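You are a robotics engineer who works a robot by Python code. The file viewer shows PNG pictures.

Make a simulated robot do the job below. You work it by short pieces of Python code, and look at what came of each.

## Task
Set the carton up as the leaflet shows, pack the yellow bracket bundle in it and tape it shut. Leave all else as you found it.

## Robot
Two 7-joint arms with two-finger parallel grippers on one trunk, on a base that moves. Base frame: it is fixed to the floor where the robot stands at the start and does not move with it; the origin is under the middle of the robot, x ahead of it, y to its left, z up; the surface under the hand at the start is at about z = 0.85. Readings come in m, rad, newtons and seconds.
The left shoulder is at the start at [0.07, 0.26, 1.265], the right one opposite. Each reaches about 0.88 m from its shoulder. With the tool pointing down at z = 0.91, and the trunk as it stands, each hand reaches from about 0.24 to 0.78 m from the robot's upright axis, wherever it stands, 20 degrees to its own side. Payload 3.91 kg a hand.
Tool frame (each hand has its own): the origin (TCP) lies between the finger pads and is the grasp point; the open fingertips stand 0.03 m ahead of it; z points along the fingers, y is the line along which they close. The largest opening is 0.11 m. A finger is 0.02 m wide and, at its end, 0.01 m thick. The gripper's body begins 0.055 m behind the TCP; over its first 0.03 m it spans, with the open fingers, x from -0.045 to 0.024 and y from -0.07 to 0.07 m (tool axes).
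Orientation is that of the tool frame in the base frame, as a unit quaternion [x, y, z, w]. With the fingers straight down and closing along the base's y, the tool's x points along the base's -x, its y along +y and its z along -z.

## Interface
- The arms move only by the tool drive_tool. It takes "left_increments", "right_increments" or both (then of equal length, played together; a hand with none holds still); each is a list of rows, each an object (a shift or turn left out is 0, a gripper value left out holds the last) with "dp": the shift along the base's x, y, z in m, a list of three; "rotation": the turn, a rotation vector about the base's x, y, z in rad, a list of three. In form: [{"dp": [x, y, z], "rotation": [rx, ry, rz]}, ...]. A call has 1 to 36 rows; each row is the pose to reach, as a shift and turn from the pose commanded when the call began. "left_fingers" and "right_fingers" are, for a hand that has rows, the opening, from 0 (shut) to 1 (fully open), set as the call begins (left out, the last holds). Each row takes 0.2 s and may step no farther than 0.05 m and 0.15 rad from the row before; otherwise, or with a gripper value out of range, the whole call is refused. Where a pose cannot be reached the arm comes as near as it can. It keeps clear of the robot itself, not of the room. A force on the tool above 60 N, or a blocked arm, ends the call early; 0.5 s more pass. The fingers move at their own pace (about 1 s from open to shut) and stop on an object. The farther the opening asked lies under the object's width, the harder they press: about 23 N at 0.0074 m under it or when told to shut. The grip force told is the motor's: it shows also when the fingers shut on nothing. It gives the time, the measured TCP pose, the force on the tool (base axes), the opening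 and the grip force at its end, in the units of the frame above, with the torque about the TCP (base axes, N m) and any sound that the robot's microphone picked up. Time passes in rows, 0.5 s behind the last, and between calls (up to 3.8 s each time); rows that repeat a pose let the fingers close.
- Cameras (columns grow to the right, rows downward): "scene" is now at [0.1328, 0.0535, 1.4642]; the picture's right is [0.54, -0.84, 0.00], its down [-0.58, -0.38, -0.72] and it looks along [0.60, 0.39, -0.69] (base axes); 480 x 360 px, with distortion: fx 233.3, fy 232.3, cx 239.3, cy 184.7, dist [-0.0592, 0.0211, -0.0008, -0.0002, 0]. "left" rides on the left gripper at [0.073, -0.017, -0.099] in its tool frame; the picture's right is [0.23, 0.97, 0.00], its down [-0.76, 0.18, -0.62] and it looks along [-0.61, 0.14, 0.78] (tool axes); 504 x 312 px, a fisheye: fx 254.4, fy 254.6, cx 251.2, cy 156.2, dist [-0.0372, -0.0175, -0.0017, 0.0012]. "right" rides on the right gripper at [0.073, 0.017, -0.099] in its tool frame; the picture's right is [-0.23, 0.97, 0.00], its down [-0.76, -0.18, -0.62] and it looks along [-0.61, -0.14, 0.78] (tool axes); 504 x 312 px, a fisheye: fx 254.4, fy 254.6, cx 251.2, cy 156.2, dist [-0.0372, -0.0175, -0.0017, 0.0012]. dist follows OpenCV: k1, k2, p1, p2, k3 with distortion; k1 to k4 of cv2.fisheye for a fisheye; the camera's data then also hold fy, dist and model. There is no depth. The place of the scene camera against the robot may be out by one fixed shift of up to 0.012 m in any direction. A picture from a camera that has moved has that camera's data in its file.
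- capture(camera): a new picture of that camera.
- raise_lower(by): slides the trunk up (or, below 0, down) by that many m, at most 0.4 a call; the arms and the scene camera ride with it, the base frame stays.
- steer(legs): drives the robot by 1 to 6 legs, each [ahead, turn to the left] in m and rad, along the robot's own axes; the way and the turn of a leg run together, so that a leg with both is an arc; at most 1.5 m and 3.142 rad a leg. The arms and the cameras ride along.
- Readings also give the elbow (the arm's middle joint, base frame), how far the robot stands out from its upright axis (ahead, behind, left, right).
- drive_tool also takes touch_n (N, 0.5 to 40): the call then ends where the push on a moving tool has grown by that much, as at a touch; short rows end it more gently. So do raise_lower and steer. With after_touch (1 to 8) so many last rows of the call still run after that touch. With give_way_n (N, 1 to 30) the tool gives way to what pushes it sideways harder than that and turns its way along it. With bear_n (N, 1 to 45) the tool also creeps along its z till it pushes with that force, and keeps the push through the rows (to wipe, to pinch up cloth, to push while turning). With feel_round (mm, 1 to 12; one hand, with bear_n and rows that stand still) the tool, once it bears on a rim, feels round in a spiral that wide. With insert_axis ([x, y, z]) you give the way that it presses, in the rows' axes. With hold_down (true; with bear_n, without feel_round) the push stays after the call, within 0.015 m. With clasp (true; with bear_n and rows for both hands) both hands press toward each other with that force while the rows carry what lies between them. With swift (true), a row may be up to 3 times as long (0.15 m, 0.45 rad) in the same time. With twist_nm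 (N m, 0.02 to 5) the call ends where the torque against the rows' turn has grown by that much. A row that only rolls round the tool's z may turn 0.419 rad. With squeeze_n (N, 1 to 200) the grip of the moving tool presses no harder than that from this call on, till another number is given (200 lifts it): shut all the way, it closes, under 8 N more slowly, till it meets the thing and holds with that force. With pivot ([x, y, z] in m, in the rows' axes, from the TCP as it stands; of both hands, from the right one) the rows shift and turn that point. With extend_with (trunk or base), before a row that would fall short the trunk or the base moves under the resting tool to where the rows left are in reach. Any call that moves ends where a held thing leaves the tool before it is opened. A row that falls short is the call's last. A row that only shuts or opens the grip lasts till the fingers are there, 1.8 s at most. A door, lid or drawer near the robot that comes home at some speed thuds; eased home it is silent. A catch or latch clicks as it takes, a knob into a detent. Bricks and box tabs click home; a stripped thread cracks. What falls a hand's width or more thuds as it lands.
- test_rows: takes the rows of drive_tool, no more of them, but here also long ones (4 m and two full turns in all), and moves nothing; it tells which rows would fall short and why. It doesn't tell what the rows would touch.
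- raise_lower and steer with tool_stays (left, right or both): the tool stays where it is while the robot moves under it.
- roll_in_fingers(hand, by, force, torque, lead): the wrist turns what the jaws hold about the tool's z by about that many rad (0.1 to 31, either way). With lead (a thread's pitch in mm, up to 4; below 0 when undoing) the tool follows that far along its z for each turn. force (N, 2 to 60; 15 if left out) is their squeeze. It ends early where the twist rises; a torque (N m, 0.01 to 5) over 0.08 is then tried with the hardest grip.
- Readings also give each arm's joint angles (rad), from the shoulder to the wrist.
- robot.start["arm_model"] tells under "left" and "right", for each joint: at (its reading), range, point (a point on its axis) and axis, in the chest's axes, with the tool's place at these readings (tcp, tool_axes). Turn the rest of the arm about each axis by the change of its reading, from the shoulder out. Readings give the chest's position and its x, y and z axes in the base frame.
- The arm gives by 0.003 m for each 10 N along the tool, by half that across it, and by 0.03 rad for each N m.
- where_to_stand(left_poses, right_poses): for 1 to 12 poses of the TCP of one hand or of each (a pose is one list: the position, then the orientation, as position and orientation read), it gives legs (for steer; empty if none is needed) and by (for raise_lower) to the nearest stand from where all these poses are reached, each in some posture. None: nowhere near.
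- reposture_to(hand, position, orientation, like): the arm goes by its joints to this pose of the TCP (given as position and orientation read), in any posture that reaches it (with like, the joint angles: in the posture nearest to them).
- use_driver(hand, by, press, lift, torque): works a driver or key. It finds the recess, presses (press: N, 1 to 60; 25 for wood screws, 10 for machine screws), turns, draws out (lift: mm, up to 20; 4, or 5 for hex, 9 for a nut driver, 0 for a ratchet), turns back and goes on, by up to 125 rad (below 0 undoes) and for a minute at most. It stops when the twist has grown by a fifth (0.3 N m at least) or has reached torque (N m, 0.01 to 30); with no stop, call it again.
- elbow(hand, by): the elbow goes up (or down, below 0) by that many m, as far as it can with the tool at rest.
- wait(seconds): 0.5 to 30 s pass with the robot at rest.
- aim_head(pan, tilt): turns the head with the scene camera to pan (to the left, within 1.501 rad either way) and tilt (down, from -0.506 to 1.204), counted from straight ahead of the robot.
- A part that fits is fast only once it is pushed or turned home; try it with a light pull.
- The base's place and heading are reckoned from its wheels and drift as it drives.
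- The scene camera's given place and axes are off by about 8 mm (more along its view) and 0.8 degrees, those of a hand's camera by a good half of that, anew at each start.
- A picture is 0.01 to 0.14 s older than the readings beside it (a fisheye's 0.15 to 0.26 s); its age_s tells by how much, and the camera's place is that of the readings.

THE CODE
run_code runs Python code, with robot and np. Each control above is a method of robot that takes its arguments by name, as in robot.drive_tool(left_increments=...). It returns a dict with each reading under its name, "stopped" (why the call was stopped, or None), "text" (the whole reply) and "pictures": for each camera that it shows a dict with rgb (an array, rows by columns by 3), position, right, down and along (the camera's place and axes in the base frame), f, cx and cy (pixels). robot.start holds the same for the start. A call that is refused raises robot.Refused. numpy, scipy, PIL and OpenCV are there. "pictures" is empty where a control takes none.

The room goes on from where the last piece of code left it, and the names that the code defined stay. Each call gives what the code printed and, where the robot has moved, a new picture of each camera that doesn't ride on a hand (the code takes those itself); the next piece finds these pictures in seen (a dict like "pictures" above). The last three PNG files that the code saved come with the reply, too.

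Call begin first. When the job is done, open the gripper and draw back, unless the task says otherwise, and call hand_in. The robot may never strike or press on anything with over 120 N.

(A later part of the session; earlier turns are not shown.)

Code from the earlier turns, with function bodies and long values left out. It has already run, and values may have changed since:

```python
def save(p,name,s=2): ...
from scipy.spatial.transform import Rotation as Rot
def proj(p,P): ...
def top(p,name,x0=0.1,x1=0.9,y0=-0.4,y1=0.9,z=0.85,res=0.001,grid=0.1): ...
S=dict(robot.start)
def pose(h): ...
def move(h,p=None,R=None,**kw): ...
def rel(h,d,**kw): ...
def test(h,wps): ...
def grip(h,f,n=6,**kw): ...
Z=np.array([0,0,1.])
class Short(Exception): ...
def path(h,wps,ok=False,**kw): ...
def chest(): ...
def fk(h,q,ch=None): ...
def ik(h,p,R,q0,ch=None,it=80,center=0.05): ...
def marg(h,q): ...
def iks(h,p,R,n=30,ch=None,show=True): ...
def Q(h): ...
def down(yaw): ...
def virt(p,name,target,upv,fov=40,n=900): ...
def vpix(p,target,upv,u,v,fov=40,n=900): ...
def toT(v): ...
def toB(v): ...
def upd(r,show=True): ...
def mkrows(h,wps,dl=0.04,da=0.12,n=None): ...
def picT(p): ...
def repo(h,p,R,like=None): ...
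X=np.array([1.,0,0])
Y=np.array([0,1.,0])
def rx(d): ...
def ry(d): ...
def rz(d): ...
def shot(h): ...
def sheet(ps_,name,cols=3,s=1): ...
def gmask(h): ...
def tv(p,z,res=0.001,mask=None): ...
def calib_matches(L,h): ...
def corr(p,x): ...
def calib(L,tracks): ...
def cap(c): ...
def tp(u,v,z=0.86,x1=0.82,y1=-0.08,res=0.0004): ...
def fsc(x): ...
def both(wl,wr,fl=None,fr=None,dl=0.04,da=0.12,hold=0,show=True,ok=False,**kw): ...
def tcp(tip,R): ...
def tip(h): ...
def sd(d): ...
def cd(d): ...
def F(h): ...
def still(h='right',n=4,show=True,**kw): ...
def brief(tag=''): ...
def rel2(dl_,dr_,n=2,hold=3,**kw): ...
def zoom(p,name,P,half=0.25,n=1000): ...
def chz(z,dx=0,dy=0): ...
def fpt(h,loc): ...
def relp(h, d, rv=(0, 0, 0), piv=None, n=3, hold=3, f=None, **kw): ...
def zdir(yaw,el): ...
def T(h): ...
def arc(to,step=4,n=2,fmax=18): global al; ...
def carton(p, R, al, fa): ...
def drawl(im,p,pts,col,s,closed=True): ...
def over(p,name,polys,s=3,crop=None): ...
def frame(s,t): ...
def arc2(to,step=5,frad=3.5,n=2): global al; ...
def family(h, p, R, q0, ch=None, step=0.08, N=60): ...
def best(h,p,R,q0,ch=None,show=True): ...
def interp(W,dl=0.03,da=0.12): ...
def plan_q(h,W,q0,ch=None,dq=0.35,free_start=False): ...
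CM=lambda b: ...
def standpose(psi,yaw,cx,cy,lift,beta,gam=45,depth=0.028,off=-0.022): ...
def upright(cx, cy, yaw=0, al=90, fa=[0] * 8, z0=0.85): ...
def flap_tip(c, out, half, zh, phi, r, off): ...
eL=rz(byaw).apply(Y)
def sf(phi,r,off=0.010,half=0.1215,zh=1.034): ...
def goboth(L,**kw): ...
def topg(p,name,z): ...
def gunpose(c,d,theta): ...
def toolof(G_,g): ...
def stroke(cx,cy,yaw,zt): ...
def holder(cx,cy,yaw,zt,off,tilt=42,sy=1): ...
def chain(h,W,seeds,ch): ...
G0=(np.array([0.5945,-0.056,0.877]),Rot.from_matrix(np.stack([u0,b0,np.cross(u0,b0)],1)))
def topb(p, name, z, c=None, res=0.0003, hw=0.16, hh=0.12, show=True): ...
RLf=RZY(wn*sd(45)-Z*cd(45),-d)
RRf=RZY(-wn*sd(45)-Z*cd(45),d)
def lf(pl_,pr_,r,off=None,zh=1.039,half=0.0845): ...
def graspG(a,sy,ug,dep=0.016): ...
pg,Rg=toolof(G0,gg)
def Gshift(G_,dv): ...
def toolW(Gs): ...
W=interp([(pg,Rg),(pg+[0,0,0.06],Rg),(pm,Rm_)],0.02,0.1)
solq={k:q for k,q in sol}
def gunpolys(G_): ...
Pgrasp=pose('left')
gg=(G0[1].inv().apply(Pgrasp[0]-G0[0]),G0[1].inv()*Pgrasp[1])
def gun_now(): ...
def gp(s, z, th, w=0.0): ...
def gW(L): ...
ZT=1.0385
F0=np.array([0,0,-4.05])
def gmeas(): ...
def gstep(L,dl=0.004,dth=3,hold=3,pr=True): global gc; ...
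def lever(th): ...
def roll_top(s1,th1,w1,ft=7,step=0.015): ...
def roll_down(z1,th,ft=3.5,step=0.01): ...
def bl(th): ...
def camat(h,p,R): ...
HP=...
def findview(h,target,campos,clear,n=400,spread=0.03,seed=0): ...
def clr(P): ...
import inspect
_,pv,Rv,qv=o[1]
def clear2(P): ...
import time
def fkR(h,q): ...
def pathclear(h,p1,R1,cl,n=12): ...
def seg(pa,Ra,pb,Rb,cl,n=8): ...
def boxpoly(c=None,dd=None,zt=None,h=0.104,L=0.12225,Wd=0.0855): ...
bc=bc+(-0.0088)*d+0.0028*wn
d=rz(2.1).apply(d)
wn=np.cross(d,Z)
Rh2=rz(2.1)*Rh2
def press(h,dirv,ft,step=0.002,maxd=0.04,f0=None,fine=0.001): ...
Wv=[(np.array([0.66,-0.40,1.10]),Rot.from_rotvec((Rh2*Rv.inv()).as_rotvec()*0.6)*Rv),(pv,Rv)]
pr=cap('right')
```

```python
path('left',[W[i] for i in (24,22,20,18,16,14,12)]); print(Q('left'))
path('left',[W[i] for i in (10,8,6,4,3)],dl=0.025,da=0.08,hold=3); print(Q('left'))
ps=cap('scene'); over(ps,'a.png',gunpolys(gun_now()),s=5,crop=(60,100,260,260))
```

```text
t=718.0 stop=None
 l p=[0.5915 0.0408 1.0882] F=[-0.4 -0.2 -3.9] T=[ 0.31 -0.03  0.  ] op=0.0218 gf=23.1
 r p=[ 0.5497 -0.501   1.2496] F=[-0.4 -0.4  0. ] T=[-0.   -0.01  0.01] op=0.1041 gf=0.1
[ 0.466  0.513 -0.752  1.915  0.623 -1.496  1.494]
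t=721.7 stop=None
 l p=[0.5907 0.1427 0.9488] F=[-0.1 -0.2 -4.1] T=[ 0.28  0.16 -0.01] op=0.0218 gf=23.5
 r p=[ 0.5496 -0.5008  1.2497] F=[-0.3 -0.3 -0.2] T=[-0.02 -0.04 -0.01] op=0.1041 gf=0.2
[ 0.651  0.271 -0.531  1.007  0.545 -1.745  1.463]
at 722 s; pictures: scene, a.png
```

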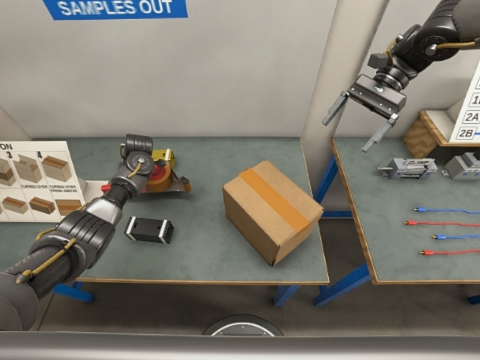

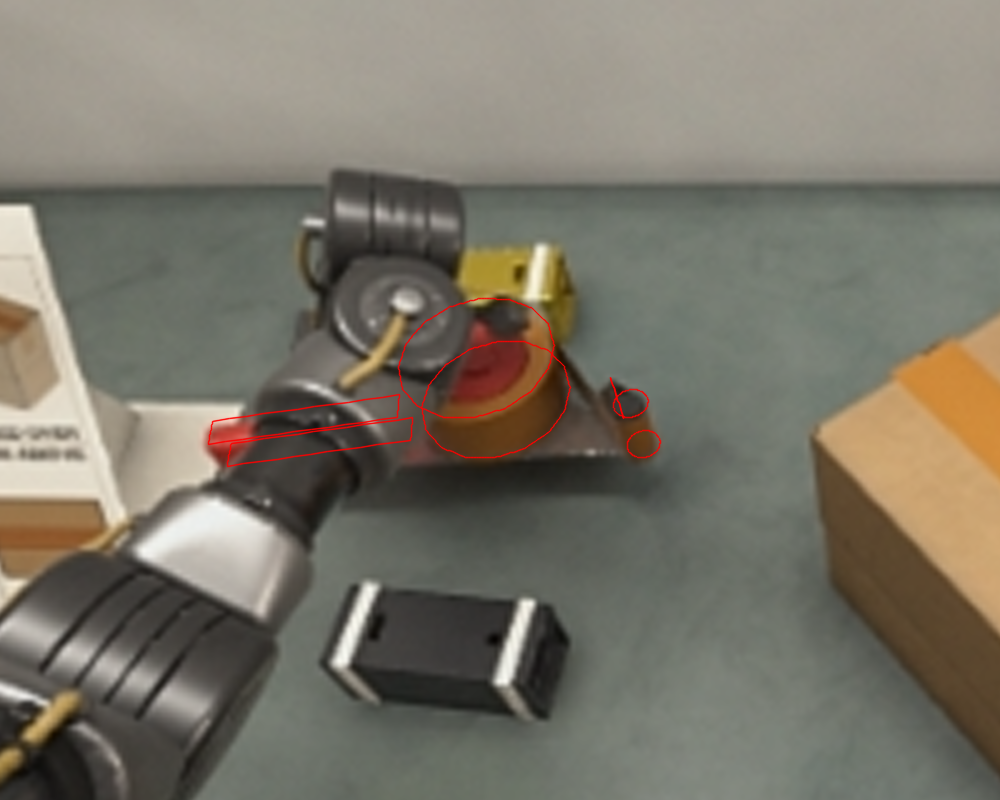

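```python
move('left',Pgrasp[0]+Z*0.012,Pgrasp[1],dl=0.015,hold=2)
f=press('left',-Z,4.5,step=0.002,maxd=0.02,f0=F0)
print(pose('left')[0],Pgrasp[0],T('left'))
```

```text
t=723.1 stop=None
 l p=[0.5877 0.1421 0.899 ] F=[ 0.6 -0.2 -3.2] T=[0.26 0.12 0.02] op=0.0218 gf=23.0
 r p=[ 0.5495 -0.5008  1.2498] F=[ 0.3 -0.6  0.1] T=[ 0.03 -0.03 -0.01] op=0.1041 gf=0.2
  0.0120 F 1.8 [0.5889 0.1406 0.8886]
  0.0130 F 3.8 [0.5905 0.1417 0.8866]
  0.0140 F 7.4 [0.5904 0.1419 0.8866]
[0.5904 0.1419 0.8866] [0.5906 0.1424 0.887 ] [0.13 0.16 0.02]
at 730 s; pictures: scene
```

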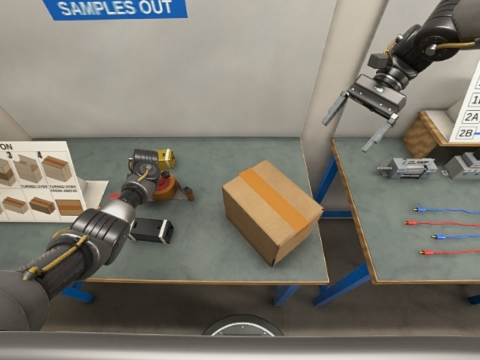

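```python
grip('left',0.45)
path('left',[W[1],W[3],W[4],W[6]],dl=0.02,da=0.08,hold=2)
pl=cap('left'); over(pl,'a.png',gunpolys(G0),s=2)
path('left',[W[8],W[10],W[12]],hold=2)
ps=cap('scene'); over(ps,'b.png',gunpolys(G0),s=5,crop=(60,100,260,260))
```

```text
t=732.1 stop=None
 l p=[0.5893 0.1417 0.8863] F=[ 0.7 -0.7  0.3] T=[ 0.   -0.02  0.01] op=0.0498 gf=0.0
 r p=[ 0.548  -0.5006  1.249 ] F=[0.  0.  0.9] T=[-0.01  0.03  0.  ] op=0.1041 gf=0.1
t=734.4 stop=None
 l p=[0.5906 0.1067 0.993 ] F=[0.2 0.6 0.1] T=[-0.04  0.03  0.03] op=0.0498 gf=0.0
 r p=[ 0.5478 -0.5006  1.249 ] F=[ 0.  -0.2 -0.3] T=[ 0.04 -0.03  0.03] op=0.1041 gf=0.0
t=736.2 stop=None
 l p=[0.5932 0.0412 1.0844] F=[-0.3 -0.2  0.2] T=[ 0.02 -0.01  0.01] op=0.0498 gf=0.1
 r p=[ 0.5491 -0.5019  1.2488] F=[-0.   0.4  0.1] T=[0.   0.01 0.02] op=0.1041 gf=0.0
at 736 s; pictures: scene, a.png, b.png
```

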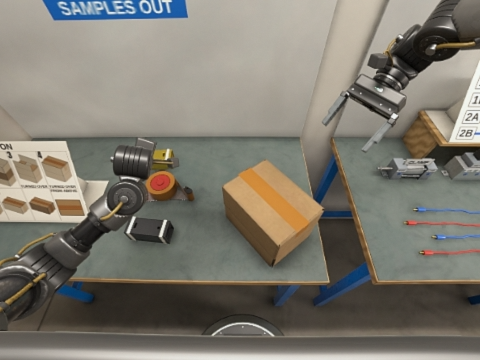

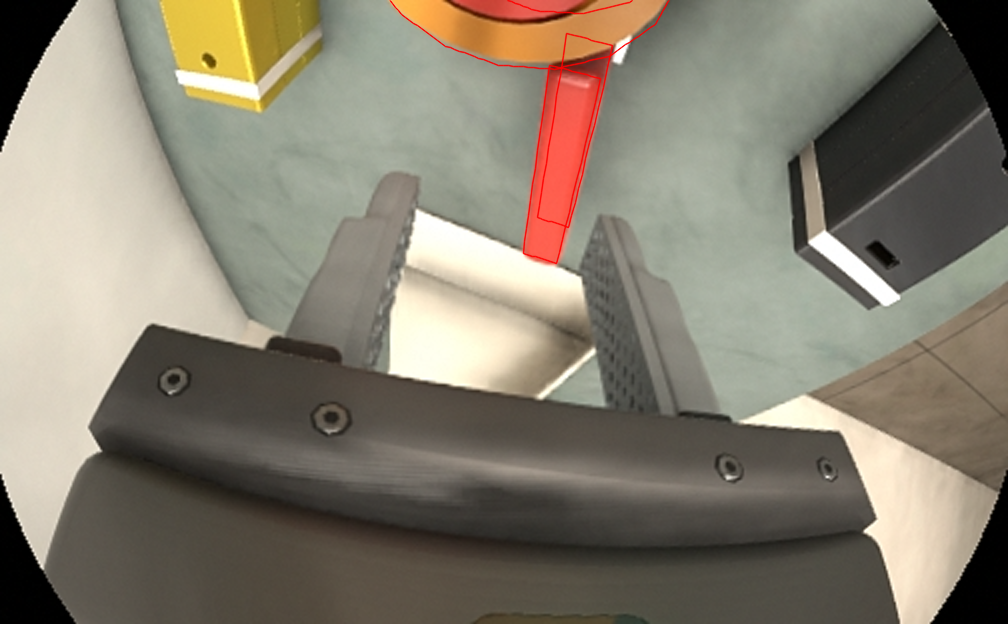

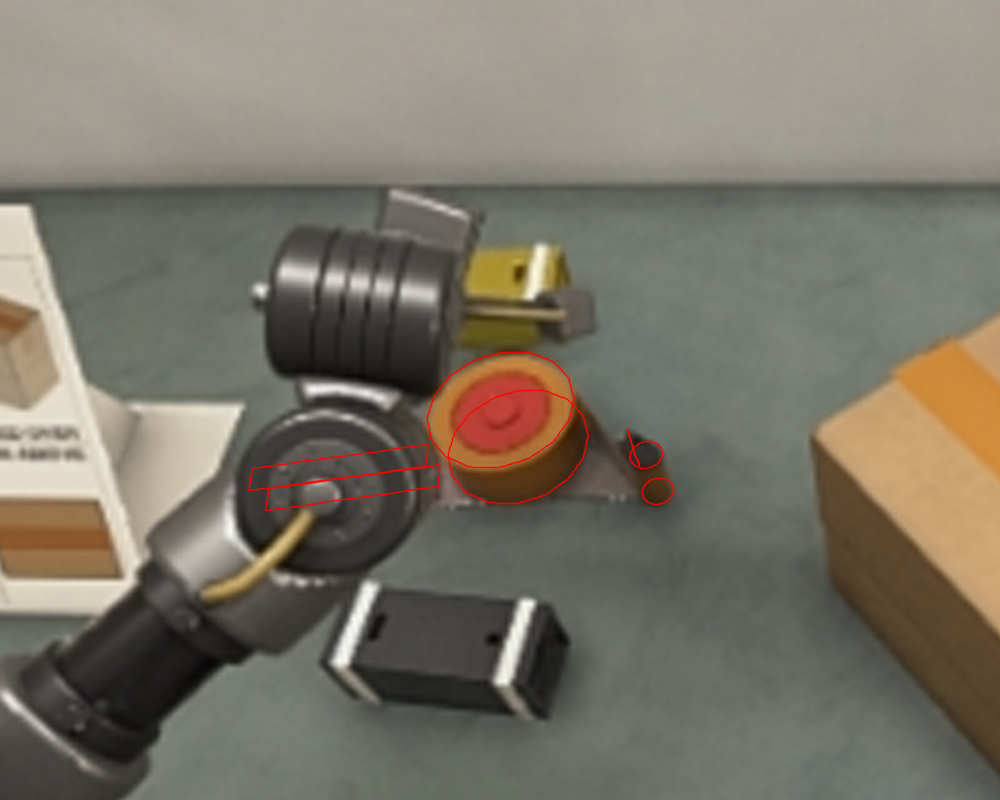

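```python
grip('left',1.0)
yb1=cap('left'); save(yb1,'a.png'); print(yb1['position'])
path('left',[W[14],W[16]],hold=3)
yb2=cap('left'); save(yb2,'b.png'); print(yb2['position'])
top(yb1,'c.png',0.70,0.86,-0.02,0.2,z=0.85,res=0.00025,grid=0.02)
```

```text
t=738.2 stop=None
 l p=[0.5934 0.041  1.0848] F=[-0.  -0.3  0.2] T=[-0.01 -0.02  0.  ] op=0.1097 gf=0.0
 r p=[ 0.5489 -0.502   1.2489] F=[-0.  -1.  -0.5] T=[ 0.01 -0.    0.04] op=0.1041 gf=0.1
[ 0.5336 -0.0538  1.135 ]
t=739.7 stop=None
 l p=[ 0.595  -0.004   1.1484] F=[-0.3  0.6  0.5] T=[-0.01 -0.01 -0.07] op=0.1097 gf=0.1
 r p=[ 0.5492 -0.5018  1.2488] F=[-0.4 -0.5 -0.3] T=[ 0.01  0.02 -0.04] op=0.1041 gf=0.0
[ 0.4999 -0.0802  1.175 ]
at 740 s; pictures: scene, a.png, b.png, c.png
```

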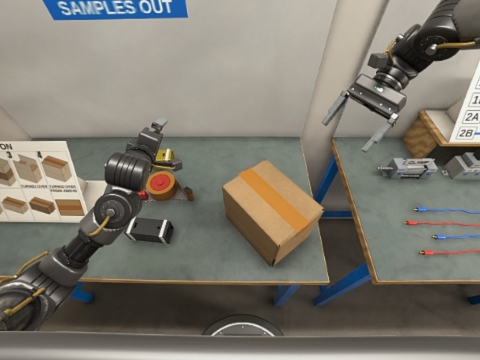

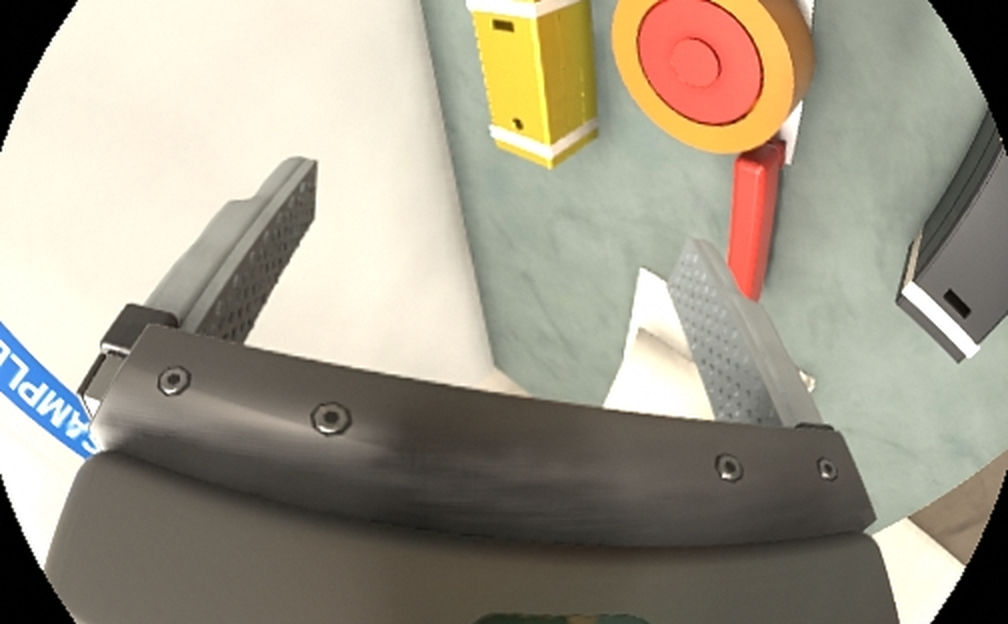

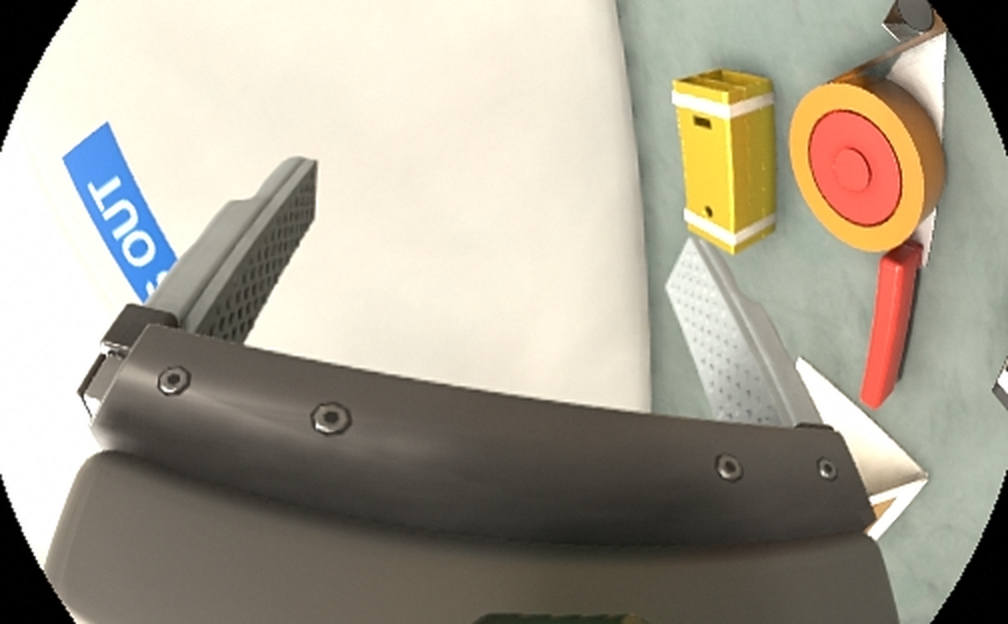

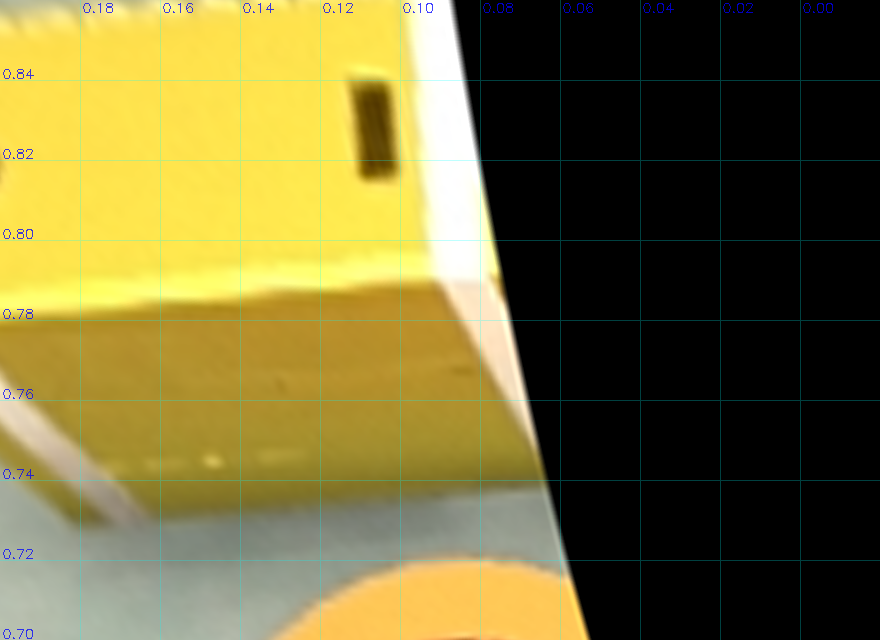

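```python
from scipy.optimize import least_squares
def bcorn(x,a,b,c):
    e=rz(x[2]).apply(Y); n=np.cross(e,Z)
    return np.array([x[0],x[1],0.85])+a*x[3]/2*e+b*x[4]/2*n+c*x[5]*Z
obs=[(yb2,(-1,-1,0),(773,80)),(yb2,(1,-1,0),(775,231)),(yb2,(-1,-1,1),(730,92)),(yb2,(1,-1,1),(734,254)),(yb2,(-1,1,1),(673,80)),(yb2,(-1,1,0),(720,69)),(yb1,(1,-1,1),(551,168)),(yb1,(1,-1,0),(599,134)),(yb1,(1,1,1),(495,143))]
def res(x): return np.concatenate([proj(p,bcorn(x,*k))-(np.array(uv)/2-0.25) for p,k,uv in obs])
sol=least_squares(res,[0.77,0.1,4,0.135,0.06,0.06]); YB=sol.x; print(YB,np.round(sol.fun,1))
def bpoly(x): return [[bcorn(x,a,b,c) for a,b in((1,1),(1,-1),(-1,-1),(-1,1))] for c in(0,1)]+[[bcorn(x,a,b,0),bcorn(x,a,b,1)] for a in(1,-1) for b in(1,-1)]
over(yb2,'a.png',bpoly(YB),s=8,crop=(320,20,410,140))
```

```text
[0.7623 0.1114 4.2059 0.1395 0.0602 0.0579] [ 0.4  0.3 -0.3 -0.  -0.9  0.5 -0.5  0.4 -0.  -0.2  0.  -0.6  0.9 -0.5 -0.   0.3  0.2 -0.2]
at 740 s; pictures: a.png
```

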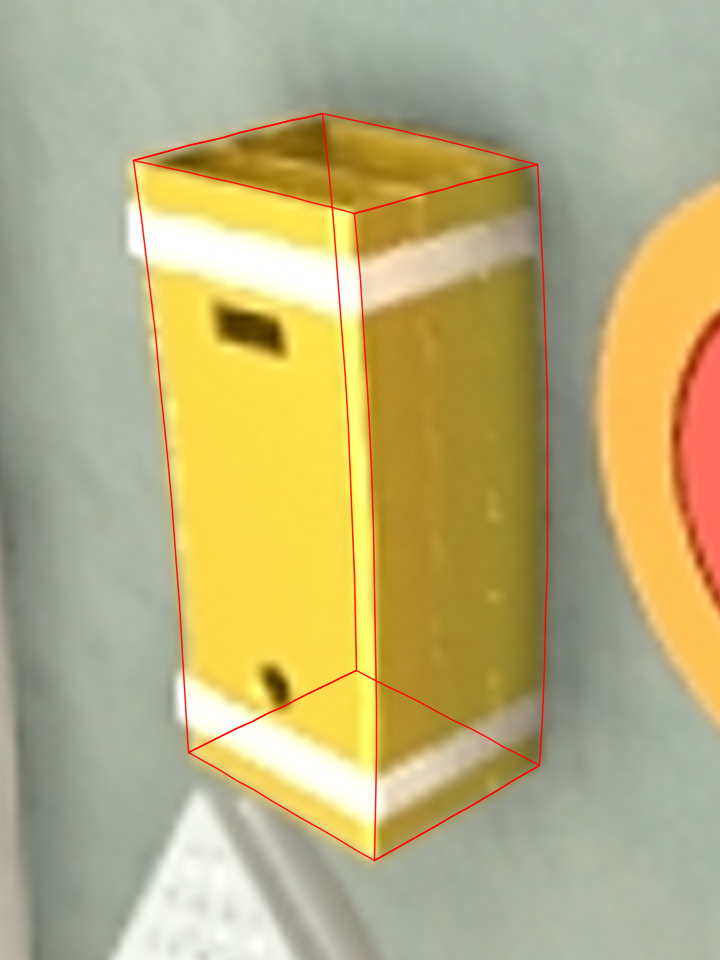

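```python
def cl_pose(c,yaw,t,rho,half=0.0855,cu=(1,1),tr=None):
    Rb=rz(yaw)*ry(rho); out=[]
    for sg,u,tt in((1,cu[0],t),(-1,cu[1],t if tr is None else tr)):
        z=np.array([0,-sg*cd(tt),-sd(tt)]); x=u*np.array([0,-sg*sd(tt),cd(tt)]); y=np.cross(z,x)
        R=Rb*Rot.from_matrix(np.stack([x,y,z],1))
        tp=np.array(c)+Rb.apply([0,sg*(half+0.01*abs(sd(tt))),0])
        out.append((tp-0.03*R.apply(Z),R))
    return tuple(out)
yaw0=np.degrees(np.arctan2(d[1],d[0])); print(yaw0)
def flipseq(cm,ym,sr,t0=35,cf=(0.48,-0.30),yf=0,t1=30):
    c0=np.array([bc[0],bc[1],ZT-0.065]); K=[(c0,yaw0,t0,0),(c0+Z*0.04,yaw0,t0,0),((c0+Z*0.04+cm)/2,(yaw0+ym)/2,t0,0),(cm,ym,t0,0),(cm,ym,t0/2,0),(cm,ym,0,0)]
    K+=[(cm,ym,0,sr*a) for a in(30,60,90,120,150,180)]
    cf=np.array([cf[0],cf[1],0.915])
    K+=[(cm,ym,-t1/2,sr*180),(cm,ym,-t1,sr*180),((cm+cf)/2,(ym+yf)/2,-t1,sr*180),(cf,yf,-t1,sr*180)]
    return K
t0_=time.time(); cm=np.array([0.46,-0.263,1.09])
SE={h:[np.array(s) for s in ([0.5,0.6,-0.7,1.7,0.5,-1.2,0],[1.0,1.0,-1.5,1.7,0.3,0.8,0],[1.3,0.9,-1.9,1.5,-0.3,1.0,0],[0.3,0.9,-0.9,1.9,0.9,0.2,0])] for h in('left','right')}
for cz in (1.42,1.30):
  for i,h in enumerate(('left','right')):
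    for u in(1,-1):
      for sr in(1,-1):
        K=flipseq(cm,0,sr); Wk=[cl_pose(*k,cu=(u,u))[i] for k in K]
        seeds=[o_[0] for o_ in iks(h,*Wk[0],n=14,ch=chz(cz),show=False)]
        m,qs=chain(h,Wk,seeds,chz(cz))
        print(cz,h,u,sr,len(seeds),'m %.2f'%m, '' if qs is None else (np.round(qs[0],2),np.round(qs[8],2),np.round(qs[-1],2)))
print(time.time()-t0_)
```

```text
38.9
1.42 left 1 1 1 m 0.42 (array([ 0.57,  0.57, -1.41,  1.99, -0.05, -0.71, -2.32]), array([ 0.61,  0.73, -1.03,  1.61, -0.54,  0.71, -0.94]), array([ 0.73,  0.52, -1.25,  1.3 , -0.71,  0.32,  0.43]))
1.42 left 1 -1 1 m -1.00 
1.42 left -1 1 1 m -1.00 
1.42 left -1 -1 1 m 0.42 (array([ 0.25,  0.46, -0.91,  1.99, -0.35, -0.73,  0.64]), array([ 0.63,  0.74, -1.07,  1.61, -0.5 ,  0.71, -0.92]), array([ 0.93,  0.55, -1.7 ,  1.35, -0.32,  0.42, -2.45]))
1.42 right 1 1 3 m -1.00 
1.42 right 1 -1 3 m -1.00 
1.42 right -1 1 2 m -1.00 
1.42 right -1 -1 2 m 0.14 (array([ 1.28,  0.18, -2.43,  0.55, -0.21,  1.47,  0.57]), array([ 0.6 ,  0.77, -1.05,  1.64, -0.48,  0.7 , -0.92]), array([ 0.93,  0.7 , -1.71,  1.36, -0.32,  0.53, -2.5 ]))
1.3 left 1 1 1 m 0.16 (array([ 0.74,  0.56, -1.18,  2.27, -0.67, -0.93, -1.75]), array([ 0.69,  0.82, -0.88,  1.9 , -0.54,  0.56, -0.65]), array([ 0.87,  0.66, -1.23,  1.67, -0.74,  0.21,  0.74]))
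1.3 left 1 -1 1 m -1.00 
1.3 left -1 1 1 m -1.00 
1.3 left -1 -1 1 m 0.16 (array([ 0.72,  0.55, -1.15,  2.27, -0.69, -0.93,  1.38]), array([ 0.71,  0.83, -0.93,  1.9 , -0.5 ,  0.57, -0.64]), array([ 1.  ,  0.69, -1.47,  1.69, -0.56,  0.25, -2.32]))
1.3 right 1 1 3 m 0.06 (array([ 1.61,  0.34, -2.51,  1.02,  0.09,  1.33, -2.21]), array([ 0.66,  0.85, -0.87,  1.92, -0.52,  0.55, -0.64]), array([ 0.85,  0.83, -1.2 ,  1.68, -0.75,  0.34,  0.68]))
1.3 right 1 -1 3 m -1.00 
1.3 right -1 1 1 m -1.00 
1.3 right -1 -1 1 m 0.30 (array([ 1.56,  0.3 , -2.26,  0.92, -0.71,  1.34,  0.3 ]), array([ 0.68,  0.86, -0.91,  1.92, -0.49,  0.56, -0.63]), array([ 0.98,  0.86, -1.45,  1.7 , -0.57,  0.38, -2.39]))
10.178165912628174
at 740 s; pictures: none, as the robot has not moved
```

```python
for cz in (1.36,1.32,1.28):
  for i,h in enumerate(('left','right')):
        K=flipseq(cm,0,-1,cf=(0.49,-0.318),yf=37,t1=35); Wk=[cl_pose(*k,cu=(-1,-1))[i] for k in K]
        seeds=[o_[0] for o_ in iks(h,*Wk[0],n=14,ch=chz(cz),show=False)]
        m,qs=chain(h,Wk,seeds,chz(cz))
        print(cz,h,len(seeds),'m %.2f'%m, '' if qs is None else (np.round(qs[0],2),np.round(qs[8],2),np.round(qs[-1],2)))
```

```text
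1.36 left 1 m 0.28 (array([ 0.38,  0.49, -0.93,  2.14, -0.54, -0.86,  0.91]), array([ 0.66,  0.79, -0.99,  1.77, -0.5 ,  0.63, -0.78]), array([ 0.52,  0.61, -1.33,  2.01, -0.13, -0.66, -2.33]))
1.36 right 1 m 0.08 (array([ 1.44,  0.25, -2.34,  0.77, -0.55,  1.38,  0.35]), array([ 0.63,  0.82, -0.97,  1.79, -0.49,  0.62, -0.78]), array([ 1.31,  0.24, -2.48,  0.72,  0.14,  1.34, -2.25]))
1.32 left 1 m 0.20 (array([ 0.58,  0.53, -1.06,  2.23, -0.65, -0.91,  1.21]), array([ 0.69,  0.82, -0.95,  1.86, -0.5 ,  0.59, -0.69]), array([ 0.54,  0.62, -1.23,  2.11, -0.29, -0.75, -2.22]))
1.32 right 1 m 0.12 (array([ 1.52,  0.28, -2.28,  0.87, -0.67,  1.35,  0.31]), array([ 0.66,  0.85, -0.93,  1.88, -0.49,  0.58, -0.68]), array([ 1.43,  0.29, -2.45,  0.9 , -0.03,  1.29, -2.35]))
1.28 left 2 m 0.13 (array([ 0.9 ,  0.57, -1.3 ,  2.31, -0.7 , -0.94,  1.57]), array([ 0.74,  0.85, -0.92,  1.93, -0.5 ,  0.55, -0.58]), array([ 0.61,  0.62, -1.18,  2.21, -0.47, -0.82, -2.03]))
1.28 right 1 m 0.16 (array([ 1.6 ,  0.32, -2.25,  0.96, -0.74,  1.34,  0.31]), array([ 0.71,  0.87, -0.89,  1.96, -0.49,  0.54, -0.58]), array([ 1.53,  0.33, -2.41,  1.02, -0.15,  1.26, -2.41]))
at 740 s; pictures: none, as the robot has not moved
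```

```python
print(RLf.as_matrix(),RRf.as_matrix(),eL)
cf=np.array([0.49,-0.318,0]); df=rz(37).apply(X); wf=np.cross(df,Z)
def sfp(c,e,phi,r,t,cam,off=0.010,half=0.1215,zh=0.949):
    z=-Z*cd(t)-e*sd(t); x=cam*(e*cd(t)-Z*sd(t)); R=Rot.from_matrix(np.stack([x,np.cross(z,x),z],1))
    return tcp(flap_tip(c,e,half,zh,phi,r,off),R),R
for cz in (1.42,1.34):
  for h,e,ts in(('left',df,(0,14,28)),('right',-df,(14,28,40))):
    for t in ts:
      for cam in(1,-1):
        Wk=[sfp(cf,e,ph_,0.066,t,cam) for ph_ in(-15,20,55,90,119)]
        seeds=[o_[0] for o_ in iks(h,*Wk[0],n=8,ch=chz(cz),show=False)]
        m,qs=chain(h,Wk,seeds,chz(cz))
        print(cz,h,t,cam,len(seeds),'m %.2f'%m, '' if qs is None else (np.round(qs[0],2),np.round(qs[-1],2)))
```

```text
[[ 0.4146 -0.81    0.4146]
 [-0.5728 -0.5864 -0.5728]
 [ 0.7071  0.     -0.7071]] [[-0.4146  0.81   -0.4146]
 [ 0.5728  0.5864  0.5728]
 [ 0.7071  0.     -0.7071]] [-0.0436  0.999   0.    ]
1.42 left 0 1 2 m 0.19 (array([ 1.46, -0.16, -1.93,  0.73, -1.26,  0.18, -0.  ]), array([ 1.23, -0.2 , -1.73,  0.78, -1.27, -0.17,  0.04]))
1.42 left 0 -1 2 m 0.14 (array([ 1.62, -0.2 , -2.4 ,  0.95, -0.86,  0.49, -2.76]), array([ 1.42, -0.26, -2.26,  0.96, -0.94,  0.23, -2.73]))
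1.42 left 14 1 2 m 0.13 (array([ 1.53, -0.22, -2.43,  0.63, -0.88,  0.86,  0.18]), array([ 1.31, -0.24, -2.08,  0.63, -1.09,  0.43,  0.05]))
1.42 left 14 -1 2 m -1.00 
1.42 left 28 1 1 m 0.11 (array([ 1.12, -0.24,  0.32,  0.25, -0.44, -1.72, -1.92]), array([ 0.92, -0.29,  0.2 ,  0.3 , -0.8 , -1.56, -1.55]))
1.42 left 28 -1 1 m -1.00 
1.42 right 14 1 1 m 0.19 (array([ 1.47,  0.43, -2.01,  2.32, -1.16, -0.62,  2.74]), array([ 1.09,  0.38, -1.66,  1.82, -1.2 , -0.66,  2.24]))
1.42 right 14 -1 1 m 0.19 (array([ 1.47,  0.43, -2.01,  2.32, -1.17, -0.62, -0.4 ]), array([ 1.16,  0.37, -1.77,  1.83, -1.12, -0.62, -0.87]))
1.42 right 28 1 1 m 0.10 (array([ 1.32,  0.58, -1.98,  2.41, -1.03, -0.98,  2.52]), array([ 0.72,  0.54, -1.29,  1.95, -1.  , -0.95,  1.77]))
1.42 right 28 -1 2 m 0.11 (array([-0.08,  0.21, -0.56,  2.41,  0.7 , -1.79,  2.47]), array([-0.05, -0.24, -0.3 ,  1.96,  0.87, -1.49,  1.86]))
1.42 right 40 1 2 m 0.09 (array([ 0.7 ,  0.89, -1.49,  2.42, -0.39, -1.11,  1.43]), array([ 0.29,  0.58, -0.96,  2.  , -0.43, -0.97,  0.96]))
1.42 right 40 -1 3 m 0.09 (array([ 0.56,  0.87, -1.27,  2.42, -0.6 , -1.1 , -1.65]), array([ 0.54,  0.66, -1.32,  2.  , -0.28, -0.94, -2.  ]))
1.34 left 0 1 1 m 0.21 (array([ 1.66, -0.12, -2.01,  0.94, -1.25,  0.34,  0.16]), array([ 1.48, -0.16, -1.91,  1.09, -1.24,  0.07,  0.33]))
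1.34 left 0 -1 1 m 0.20 (array([ 1.8 , -0.17, -2.35,  1.09, -0.9 ,  0.55, -2.72]), array([ 1.6 , -0.21, -2.19,  1.18, -1.  ,  0.26, -2.63]))
1.34 left 14 1 1 m 0.24 (array([ 1.69, -0.17, -2.3 ,  0.78, -1.03,  0.84,  0.15]), array([ 1.47, -0.14, -1.96,  0.93, -1.16,  0.38,  0.18]))
1.34 left 14 -1 1 m 0.03 (array([ 1.78, -0.17, -2.54,  0.95, -0.61,  0.92, -2.65]), array([ 1.61, -0.17, -2.3 ,  1.07, -0.79,  0.58, -2.67]))
1.34 left 28 1 1 m -1.00 
1.34 left 28 -1 0 m -1.00 
1.34 right 14 1 1 m 0.04 (array([ 1.78,  0.37, -2.08,  2.48, -1.09, -0.45,  2.93]), array([ 1.4 ,  0.35, -1.83,  2.02, -1.21, -0.49,  2.54]))
1.34 right 14 -1 1 m 0.03 (array([ 1.74,  0.39, -2.03,  2.48, -1.15, -0.44, -0.2 ]), array([ 1.44,  0.34, -1.89,  2.02, -1.15, -0.47, -0.59]))
1.34 right 28 1 0 m -1.00 
1.34 right 28 -1 0 m -1.00 
1.34 right 40 1 0 m -1.00 
1.34 right 40 -1 0 m -1.00
at 740 s; pictures: none, as the robot has not moved
```

```python
def tapeW(c,yaw,zt=0.954,thf=85):
    dd=rz(yaw).apply(X); P=lambda s,z,th: toolof(gunpose(np.array([c[0],c[1],zt+z])+s*dd,dd,th),gg)
    return [P(-0.15,0.05,5),P(-0.15,-0.05,-2),P(-0.134,0.0,-2),P(-0.09,0.012,3),P(0,0.012,25),P(0.11,0.012,55),P(0.134,-0.005,thf),P(0.134,-0.058,thf),P(0.134,-0.058,60),P(0.134,-0.058,38)]
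t0_=time.time(); RES=[]
for yaw in (25,37,50,62):
  for c in ((0.44,-0.30),(0.50,-0.32),(0.56,-0.32),(0.50,-0.24),(0.56,-0.24)):
    row=[]
    for cz in (1.42,1.36,1.30,1.24):
        Wk=tapeW(c,yaw); m,qs=chain('left',Wk,[np.array([0.9,0.5,-1.3,2.0,0.5,-0.5,1.0]),np.array([1.2,0.2,-1.8,1.8,-0.3,-0.3,1.5])],chz(cz)); row.append(m); RES.append((m,yaw,c,cz,qs))
    print(yaw,c,np.round(row,2))
print(time.time()-t0_)
```

```text
25 (0.44, -0.3) [-1.    0.24  0.11 -1.  ]
25 (0.5, -0.32) [-1.   -1.    0.26  0.16]
25 (0.56, -0.32) [-1 -1 -1 -1]
25 (0.5, -0.24) [-1.  -1.   0.1 -1. ]
25 (0.56, -0.24) [-1 -1 -1 -1]
37 (0.44, -0.3) [0.49 0.34 0.21 0.11]
37 (0.5, -0.32) [-1.    0.45  0.36  0.27]
37 (0.56, -0.32) [-1.   -1.    0.38  0.37]
37 (0.5, -0.24) [-1.    0.3   0.17  0.07]
37 (0.56, -0.24) [-1.   -1.    0.3   0.21]
50 (0.44, -0.3) [0.34 0.31 0.23 0.11]
50 (0.5, -0.32) [0.26 0.27 0.2  0.12]
50 (0.56, -0.32) [-1.    0.26  0.23  0.18]
50 (0.5, -0.24) [0.46 0.42 0.3  0.2 ]
50 (0.56, -0.24) [-1.    0.46  0.42  0.33]
62 (0.44, -0.3) [ 0.15  0.15  0.08 -1.  ]
62 (0.5, -0.32) [ 0.06  0.09  0.05 -1.  ]
62 (0.56, -0.32) [-1.    0.07  0.07 -1.  ]
62 (0.5, -0.24) [0.28 0.29 0.22 0.12]
62 (0.56, -0.24) [0.25 0.28 0.25 0.18]
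18.42866587638855
at 740 s; pictures: none, as the robot has not moved
```

```python
def dbox(P,lo,hi): return np.linalg.norm(np.maximum(0,np.maximum(np.array(lo)-P,P-np.array(hi))),axis=-1)
BLK=((0.43,-0.02,0.85),(0.51,0.13,0.91))
def armpts(h,q,ch=None):
    x,Rx,pts,axs=fk(h,q,ch); L=[pts[3],pts[4],pts[5],pts[6]]
    return np.concatenate([np.linspace(a,b,8) for a,b in zip(L[:-1],L[1:])]),pts
for yaw,c,cz in((37,(0.50,-0.32),1.34),(37,(0.54,-0.33),1.30),(43,(0.52,-0.33),1.34),(43,(0.54,-0.31),1.33),(50,(0.54,-0.30),1.34),(30,(0.50,-0.33),1.30)):
    for thf in (78,88):
        Wk=tapeW(c,yaw,thf=thf); m,qs=chain('left',Wk,[np.array([0.9,0.5,-1.3,2.0,0.5,-0.5,1.0]),np.array([1.2,0.2,-1.8,1.8,-0.3,-0.3,1.5])],chz(cz))
        if qs is None: print(yaw,c,cz,thf,'none'); continue
        P,pts=armpts('left',qs[7],chz(cz)); H=Wk[7][0]+Wk[7][1].apply(HP)
        print(yaw,c,cz,thf,'m %.2f'%m,'axis-black %.3f'%dbox(P,*BLK).min(),'hand-black %.3f low %.3f'%(dbox(H,*BLK).min(),H[:,2].min()),'wrist',pts[4],pts[6],'elbow',pts[3])
```

```text
37 (0.5, -0.32) 1.34 78 m 0.43 axis-black 0.058 hand-black 0.024 low 0.889 wrist [ 0.5091 -0.0056  0.9695] [ 0.6277 -0.0603  0.9586] elbow [0.2865 0.0259 1.0349]
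37 (0.5, -0.32) 1.34 88 m 0.43 axis-black 0.048 hand-black 0.023 low 0.866 wrist [0.5183 0.0008 0.958 ] [ 0.6349 -0.0549  0.9361] elbow [0.3018 0.015  1.0458]
37 (0.54, -0.33) 1.3 78 m 0.39 axis-black 0.066 hand-black 0.062 low 0.889 wrist [ 0.5489 -0.0148  0.9672] [ 0.6677 -0.0703  0.9586] elbow [0.3239 0.0136 1.0252]
37 (0.54, -0.33) 1.3 88 m 0.39 axis-black 0.061 hand-black 0.060 low 0.866 wrist [ 0.5581 -0.0089  0.9567] [ 0.6749 -0.0649  0.9361] elbow [0.3401 0.0046 1.0412]
43 (0.52, -0.33) 1.34 78 m 0.33 axis-black 0.052 hand-black 0.010 low 0.889 wrist [ 0.4956 -0.0157  0.9653] [ 0.6198 -0.0584  0.9586] elbow [0.2727 0.0239 1.0251]
43 (0.52, -0.33) 1.34 88 m 0.33 axis-black 0.041 hand-black 0.010 low 0.866 wrist [ 0.5035 -0.0088  0.9535] [ 0.6264 -0.0522  0.9361] elbow [0.2838 0.0112 1.0319]
43 (0.54, -0.31) 1.33 78 m 0.37 axis-black 0.057 hand-black 0.030 low 0.889 wrist [0.5159 0.0043 0.967 ] [ 0.6398 -0.0384  0.9586] elbow [0.2913 0.028  1.0287]
43 (0.54, -0.31) 1.33 88 m 0.37 axis-black 0.048 hand-black 0.030 low 0.866 wrist [0.5241 0.0115 0.9555] [ 0.6464 -0.0322  0.9361] elbow [0.3056 0.0176 1.0391]
50 (0.54, -0.3) 1.34 78 m 0.31 axis-black 0.048 hand-black 0.000 low 0.889 wrist [0.4771 0.0096 0.9614] [ 0.606  -0.0182  0.9586] elbow [0.2512 0.0418 1.0137]
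50 (0.54, -0.3) 1.34 88 m 0.31 axis-black 0.034 hand-black 0.000 low 0.866 wrist [0.4836 0.017  0.9494] [ 0.6118 -0.0113  0.9361] elbow [0.2598 0.0277 1.0171]
30 (0.5, -0.33) 1.3 78 m 0.32 axis-black 0.067 hand-black 0.060 low 0.889 wrist [ 0.5472 -0.0189  0.9685] [ 0.6584 -0.0878  0.9586] elbow [0.3223 0.0156 1.0238]
30 (0.5, -0.33) 1.3 88 m 0.32 axis-black 0.061 hand-black 0.058 low 0.866 wrist [ 0.557  -0.0143  0.9578] [ 0.6662 -0.0833  0.9361] elbow [0.3384 0.0057 1.0394]
at 740 s; pictures: none, as the robot has not moved
```

```python
upd(robot.raise_lower(by=-0.08),False); print(S['chest position'])
c0=np.array([bc[0],bc[1],ZT-0.065])
hl,hr=cl_pose(c0+Z*0.14,yaw0,35,0,half=0.0855+0.04,cu=(-1,-1))
ql=best('left',*hl,np.array([0.5,0.5,-1.0,2.2,-0.6,-0.9,1.1])); qr=best('right',*hr,np.array([1.5,0.28,-2.3,0.85,-0.62,1.36,0.32]))
print(hl[0],hr[0],pose('left')[0],pose('right')[0],Q('left'),Q('right'))
test('left',[hl])
```

```text
[-0.0049 -0.2639  1.3402]
  none
  best [ 1.75  0.31 -2.38  0.9  -0.69  1.54  0.35] m 0.19 elb z 1.38 range 1.37..1.37
[ 0.3985 -0.2086  1.1307] [ 0.5942 -0.4511  1.1307] [ 0.5938 -0.004   1.0688] [ 0.5473 -0.501   1.1707] [ 0.347  0.473 -0.616  2.068  0.461 -1.175  1.44 ] [ 2.028  0.497 -2.527  1.354 -0.483  1.285 -2.588]
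left hand would fall short: row 6 (row 6: joint 4 at its end (1 is at the shoulder); short by 0.025 m and 0.14 rad; the last pose is in reach with the trunk moved by 0.05 m; with extend_with the robot looks for a place from which the rows are in reach)
at 741 s; pictures: scene
```

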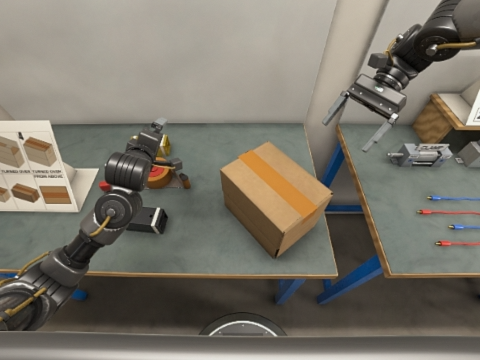

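```python
pl0,pr0=cl_pose(c0,yaw0,35,0,half=0.0855+0.02,cu=(-1,-1))
Wl=[(pl0[0]+0.09*d-0.04*wn+0.07*Z,pl0[1]),(pl0[0]+0.02*d-0.01*wn+0.02*Z,pl0[1]),pl0]
test('left',Wl)
def boxclear(P,m=0.012):
    L=(P-np.array([bc[0],bc[1],0])); return not ((np.abs(L@d)<0.1223+m)&(np.abs(L@wn)<0.0855+m)&(P[:,2]<ZT+m)).any() and P[:,2].min()>0.915
pa=pose('left'); 
for w_ in Wl: print(seg(*pa,*w_,boxclear)); pa=w_
pa=hr; print(seg(*hr,*pr0,boxclear)); print(hr[0],pr0[0])
```

```text
every row is in reach
[True, True, True, True, True, True, True, True]
[True, True, True, True, True, True, True, True]
[True, True, True, True, True, True, True, True]
[True, True, True, True, True, True, True, True]
[ 0.5942 -0.4511  1.1307] [ 0.5817 -0.4356  0.9907]
at 741 s; pictures: scene
```

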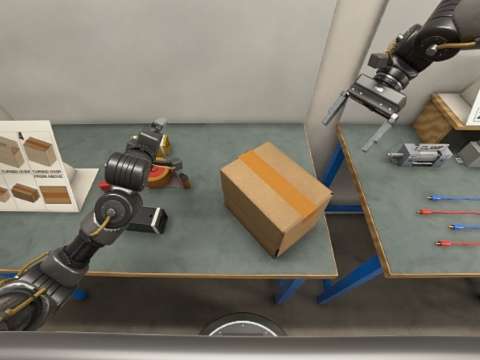

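```python
path('left',Wl,f=0.9); print(Q('left'))
grip('right',0.9)
repo('right',*hr,like=qr)
r=test('right',[pr0])
if 'fall short' not in r['text']: path('right',[pr0],dl=0.025,hold=2); print(Q('right'))
ps=cap('scene'); over(ps,'a.png',boxpoly(),s=5,crop=(170,100,400,280))
```

```text
t=745.5 stop=None
 l p=[ 0.4116 -0.2266  0.99  ] F=[-0.3 -0.4 -0.4] T=[-0.03 -0.01  0.03] op=0.0991 gf=0.1
 r p=[ 0.5476 -0.5014  1.1702] F=[ 0.3  1.  -0.3] T=[ 0.01 -0.05  0.04] op=0.1041 gf=0.1
[ 0.449  0.559 -0.998  2.229 -0.553 -0.887  1.04 ]
t=747.1 stop=None
 l p=[ 0.4108 -0.2254  0.9888] F=[ 0.  -0.9  1.1] T=[0.02 0.02 0.01] op=0.0991 gf=0.1
 r p=[ 0.5479 -0.501   1.1707] F=[ 1.  -0.1  0.5] T=[-0.02 -0.05  0.01] op=0.0992 gf=0.1
t=750.7 stop=None
 l p=[ 0.4108 -0.2254  0.9889] F=[0.2 0.  0.8] T=[0.   0.   0.03] op=0.0991 gf=0.0
 r p=[ 0.5938 -0.4508  1.1307] F=[ 0.4 -0.1  0.5] T=[ 0.03 -0.01  0.01] op=0.0992 gf=0.0
[ 1.749  0.318 -2.382  0.906 -0.672  1.543  0.368]
every row is in reach
t=752.7 stop=None
 l p=[ 0.4108 -0.2253  0.9888] F=[0.6 0.8 0.2] T=[ 0.01  0.01 -0.01] op=0.0991 gf=0.1
 r p=[ 0.582  -0.4356  0.9903] F=[ 0.2 -0.5 -0.2] T=[0.01 0.02 0.  ] op=0.0992 gf=0.1
[ 1.47   0.25  -2.374  0.73  -0.559  1.449  0.34 ]
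at 753 s; pictures: scene, a.png
```

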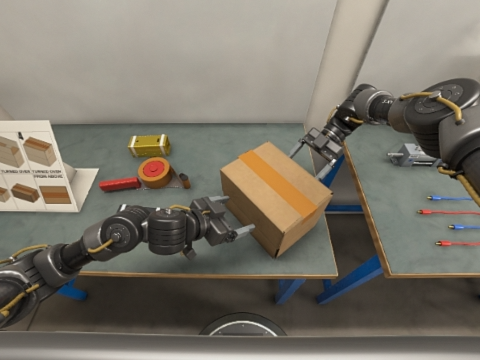

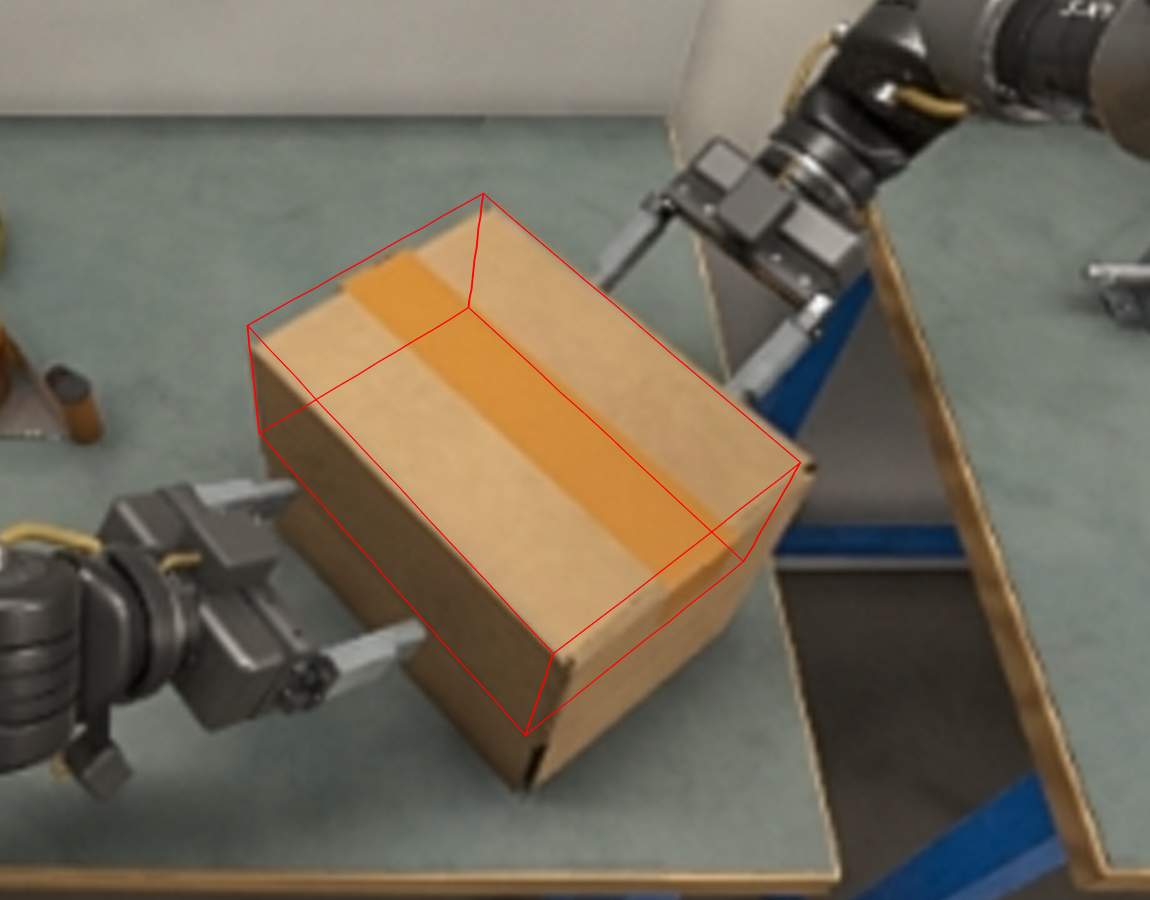

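```python
bc=bc-0.005*d; c0=np.array([bc[0],bc[1],ZT-0.065]); cu=(-1,-1)
ck=[c0,yaw0,35,0,0.095]
goboth([cl_pose(*ck,cu=cu)],dl=0.01,hold=3,show=False)
def cstep(L,hold=3,dl=0.02,da=0.08,dry=False,**kw):
    # L: list of (c,yaw,t,rho,half); relative to the commanded pose ck
    global ck
    P0=cl_pose(*ck,cu=cu); rl=[];rr=[]; cur=list(ck)
    for k in L:
        k=list(k)+([cur[4]] if len(k)==4 else [])
        A=cl_pose(*cur,cu=cu); B=cl_pose(*k,cu=cu)
        n=max(1,int(np.ceil(max(max(np.linalg.norm(a[0]-b[0])/dl,(a[1]*b[1].inv()).magnitude()/da) for a,b in zip(A,B)))))
        for j in range(1,n+1):
            P=cl_pose(*[np.array(a)+(np.array(b)-np.array(a))*j/n for a,b in zip(cur,k)],cu=cu)
            for rows,(p,R),(p0,R0) in zip((rl,rr),P,P0): rows.append({'dp':toB(p-p0).tolist(),'rotation':toB((R*R0.inv()).as_rotvec()).tolist()})
        cur=k
    if dry: print(len(rl),robot.test_rows(left_increments=rl,right_increments=rr)['text']); return
    r=upd(robot.drive_tool(left_increments=rl+[rl[-1]]*hold,right_increments=rr+[rr[-1]]*hold,**kw),False); ck=cur
    a=rz(ck[1]).apply(-Y); fl,fr=F('left'),F('right')
    print('half %.4f yaw %.0f t %.0f rho %.0f z %.3f | squeeze L %.1f R %.1f | Fz %.1f %.1f'%(ck[4],ck[1],ck[2],ck[3],ck[0][2],-fl@a,fr@a,fl[2],fr[2]),S.get('heard') if 'heard' in r['text'] else '')
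    if r['stopped'] or 'out of reach' in r['text']: print(r['text']); raise Short()
    return (fr-fl)@a/2,fl[2]+fr[2]
for i in range(14):
    sq,_=cstep([ck[:4]+[ck[4]-(0.002 if i<3 else 0.001)]])
    if sq>8: break
```

```text
half 0.0930 yaw 39 t 35 rho 0 z 0.974 | squeeze L 0.5 R -0.7 | Fz -0.5 -0.4 
half 0.0910 yaw 39 t 35 rho 0 z 0.974 | squeeze L 0.5 R 0.1 | Fz 0.3 -0.7 
half 0.0890 yaw 39 t 35 rho 0 z 0.974 | squeeze L 1.4 R 1.7 | Fz 0.5 0.6 
half 0.0880 yaw 39 t 35 rho 0 z 0.974 | squeeze L 2.2 R 2.0 | Fz 0.1 0.7 
half 0.0870 yaw 39 t 35 rho 0 z 0.974 | squeeze L 5.5 R 5.6 | Fz -0.4 0.2 
half 0.0860 yaw 39 t 35 rho 0 z 0.974 | squeeze L 7.3 R 8.1 | Fz 0.6 -0.6 
half 0.0850 yaw 39 t 35 rho 0 z 0.974 | squeeze L 10.3 R 11.6 | Fz 1.7 -0.2
at 761 s; pictures: scene
```

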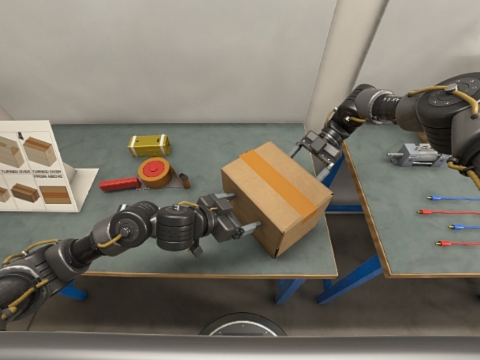

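```python
def keep(lo=8,hi=14,sq=None):
    for i in range(4):
        if sq is not None and lo<=sq<=hi: return sq
        if sq is None: sq,_=cstep([ck],hold=2); continue
        sq,_=cstep([ck[:4]+[ck[4]+np.clip((sq-11)/3000,-0.002,0.002)]])
    return sq
cstep([(c0+Z*0.04,yaw0,35,0),((c0+Z*0.04+cm)/2,yaw0/2,35,0),(cm,0,35,0)],dry=True,dl=0.05,da=0.14)
keep(sq=cstep([(c0+Z*0.03,yaw0,35,0)],dl=0.008)[0])
keep(sq=cstep([((c0+Z*0.04+cm)/2,yaw0/2,35,0)],dl=0.012,da=0.05)[0])
keep(sq=cstep([(cm,0,35,0)],dl=0.012,da=0.05)[0])
print(Q('left'),Q('right'))
```

```text
7 every row is in reach
half 0.0850 yaw 39 t 35 rho 0 z 1.004 | squeeze L 10.9 R 10.4 | Fz -0.7 0.1 
half 0.0850 yaw 19 t 35 rho 0 z 1.052 | squeeze L 10.4 R 10.3 | Fz -0.9 -1.3 
half 0.0850 yaw 0 t 35 rho 0 z 1.090 | squeeze L 9.4 R 10.6 | Fz -0.3 -0.2 
[ 0.991  0.768 -0.935  2.002 -1.077  0.169  1.093] [ 1.421  0.899 -1.641  2.059 -0.569  0.222  1.187]
at 766 s; pictures: scene
```

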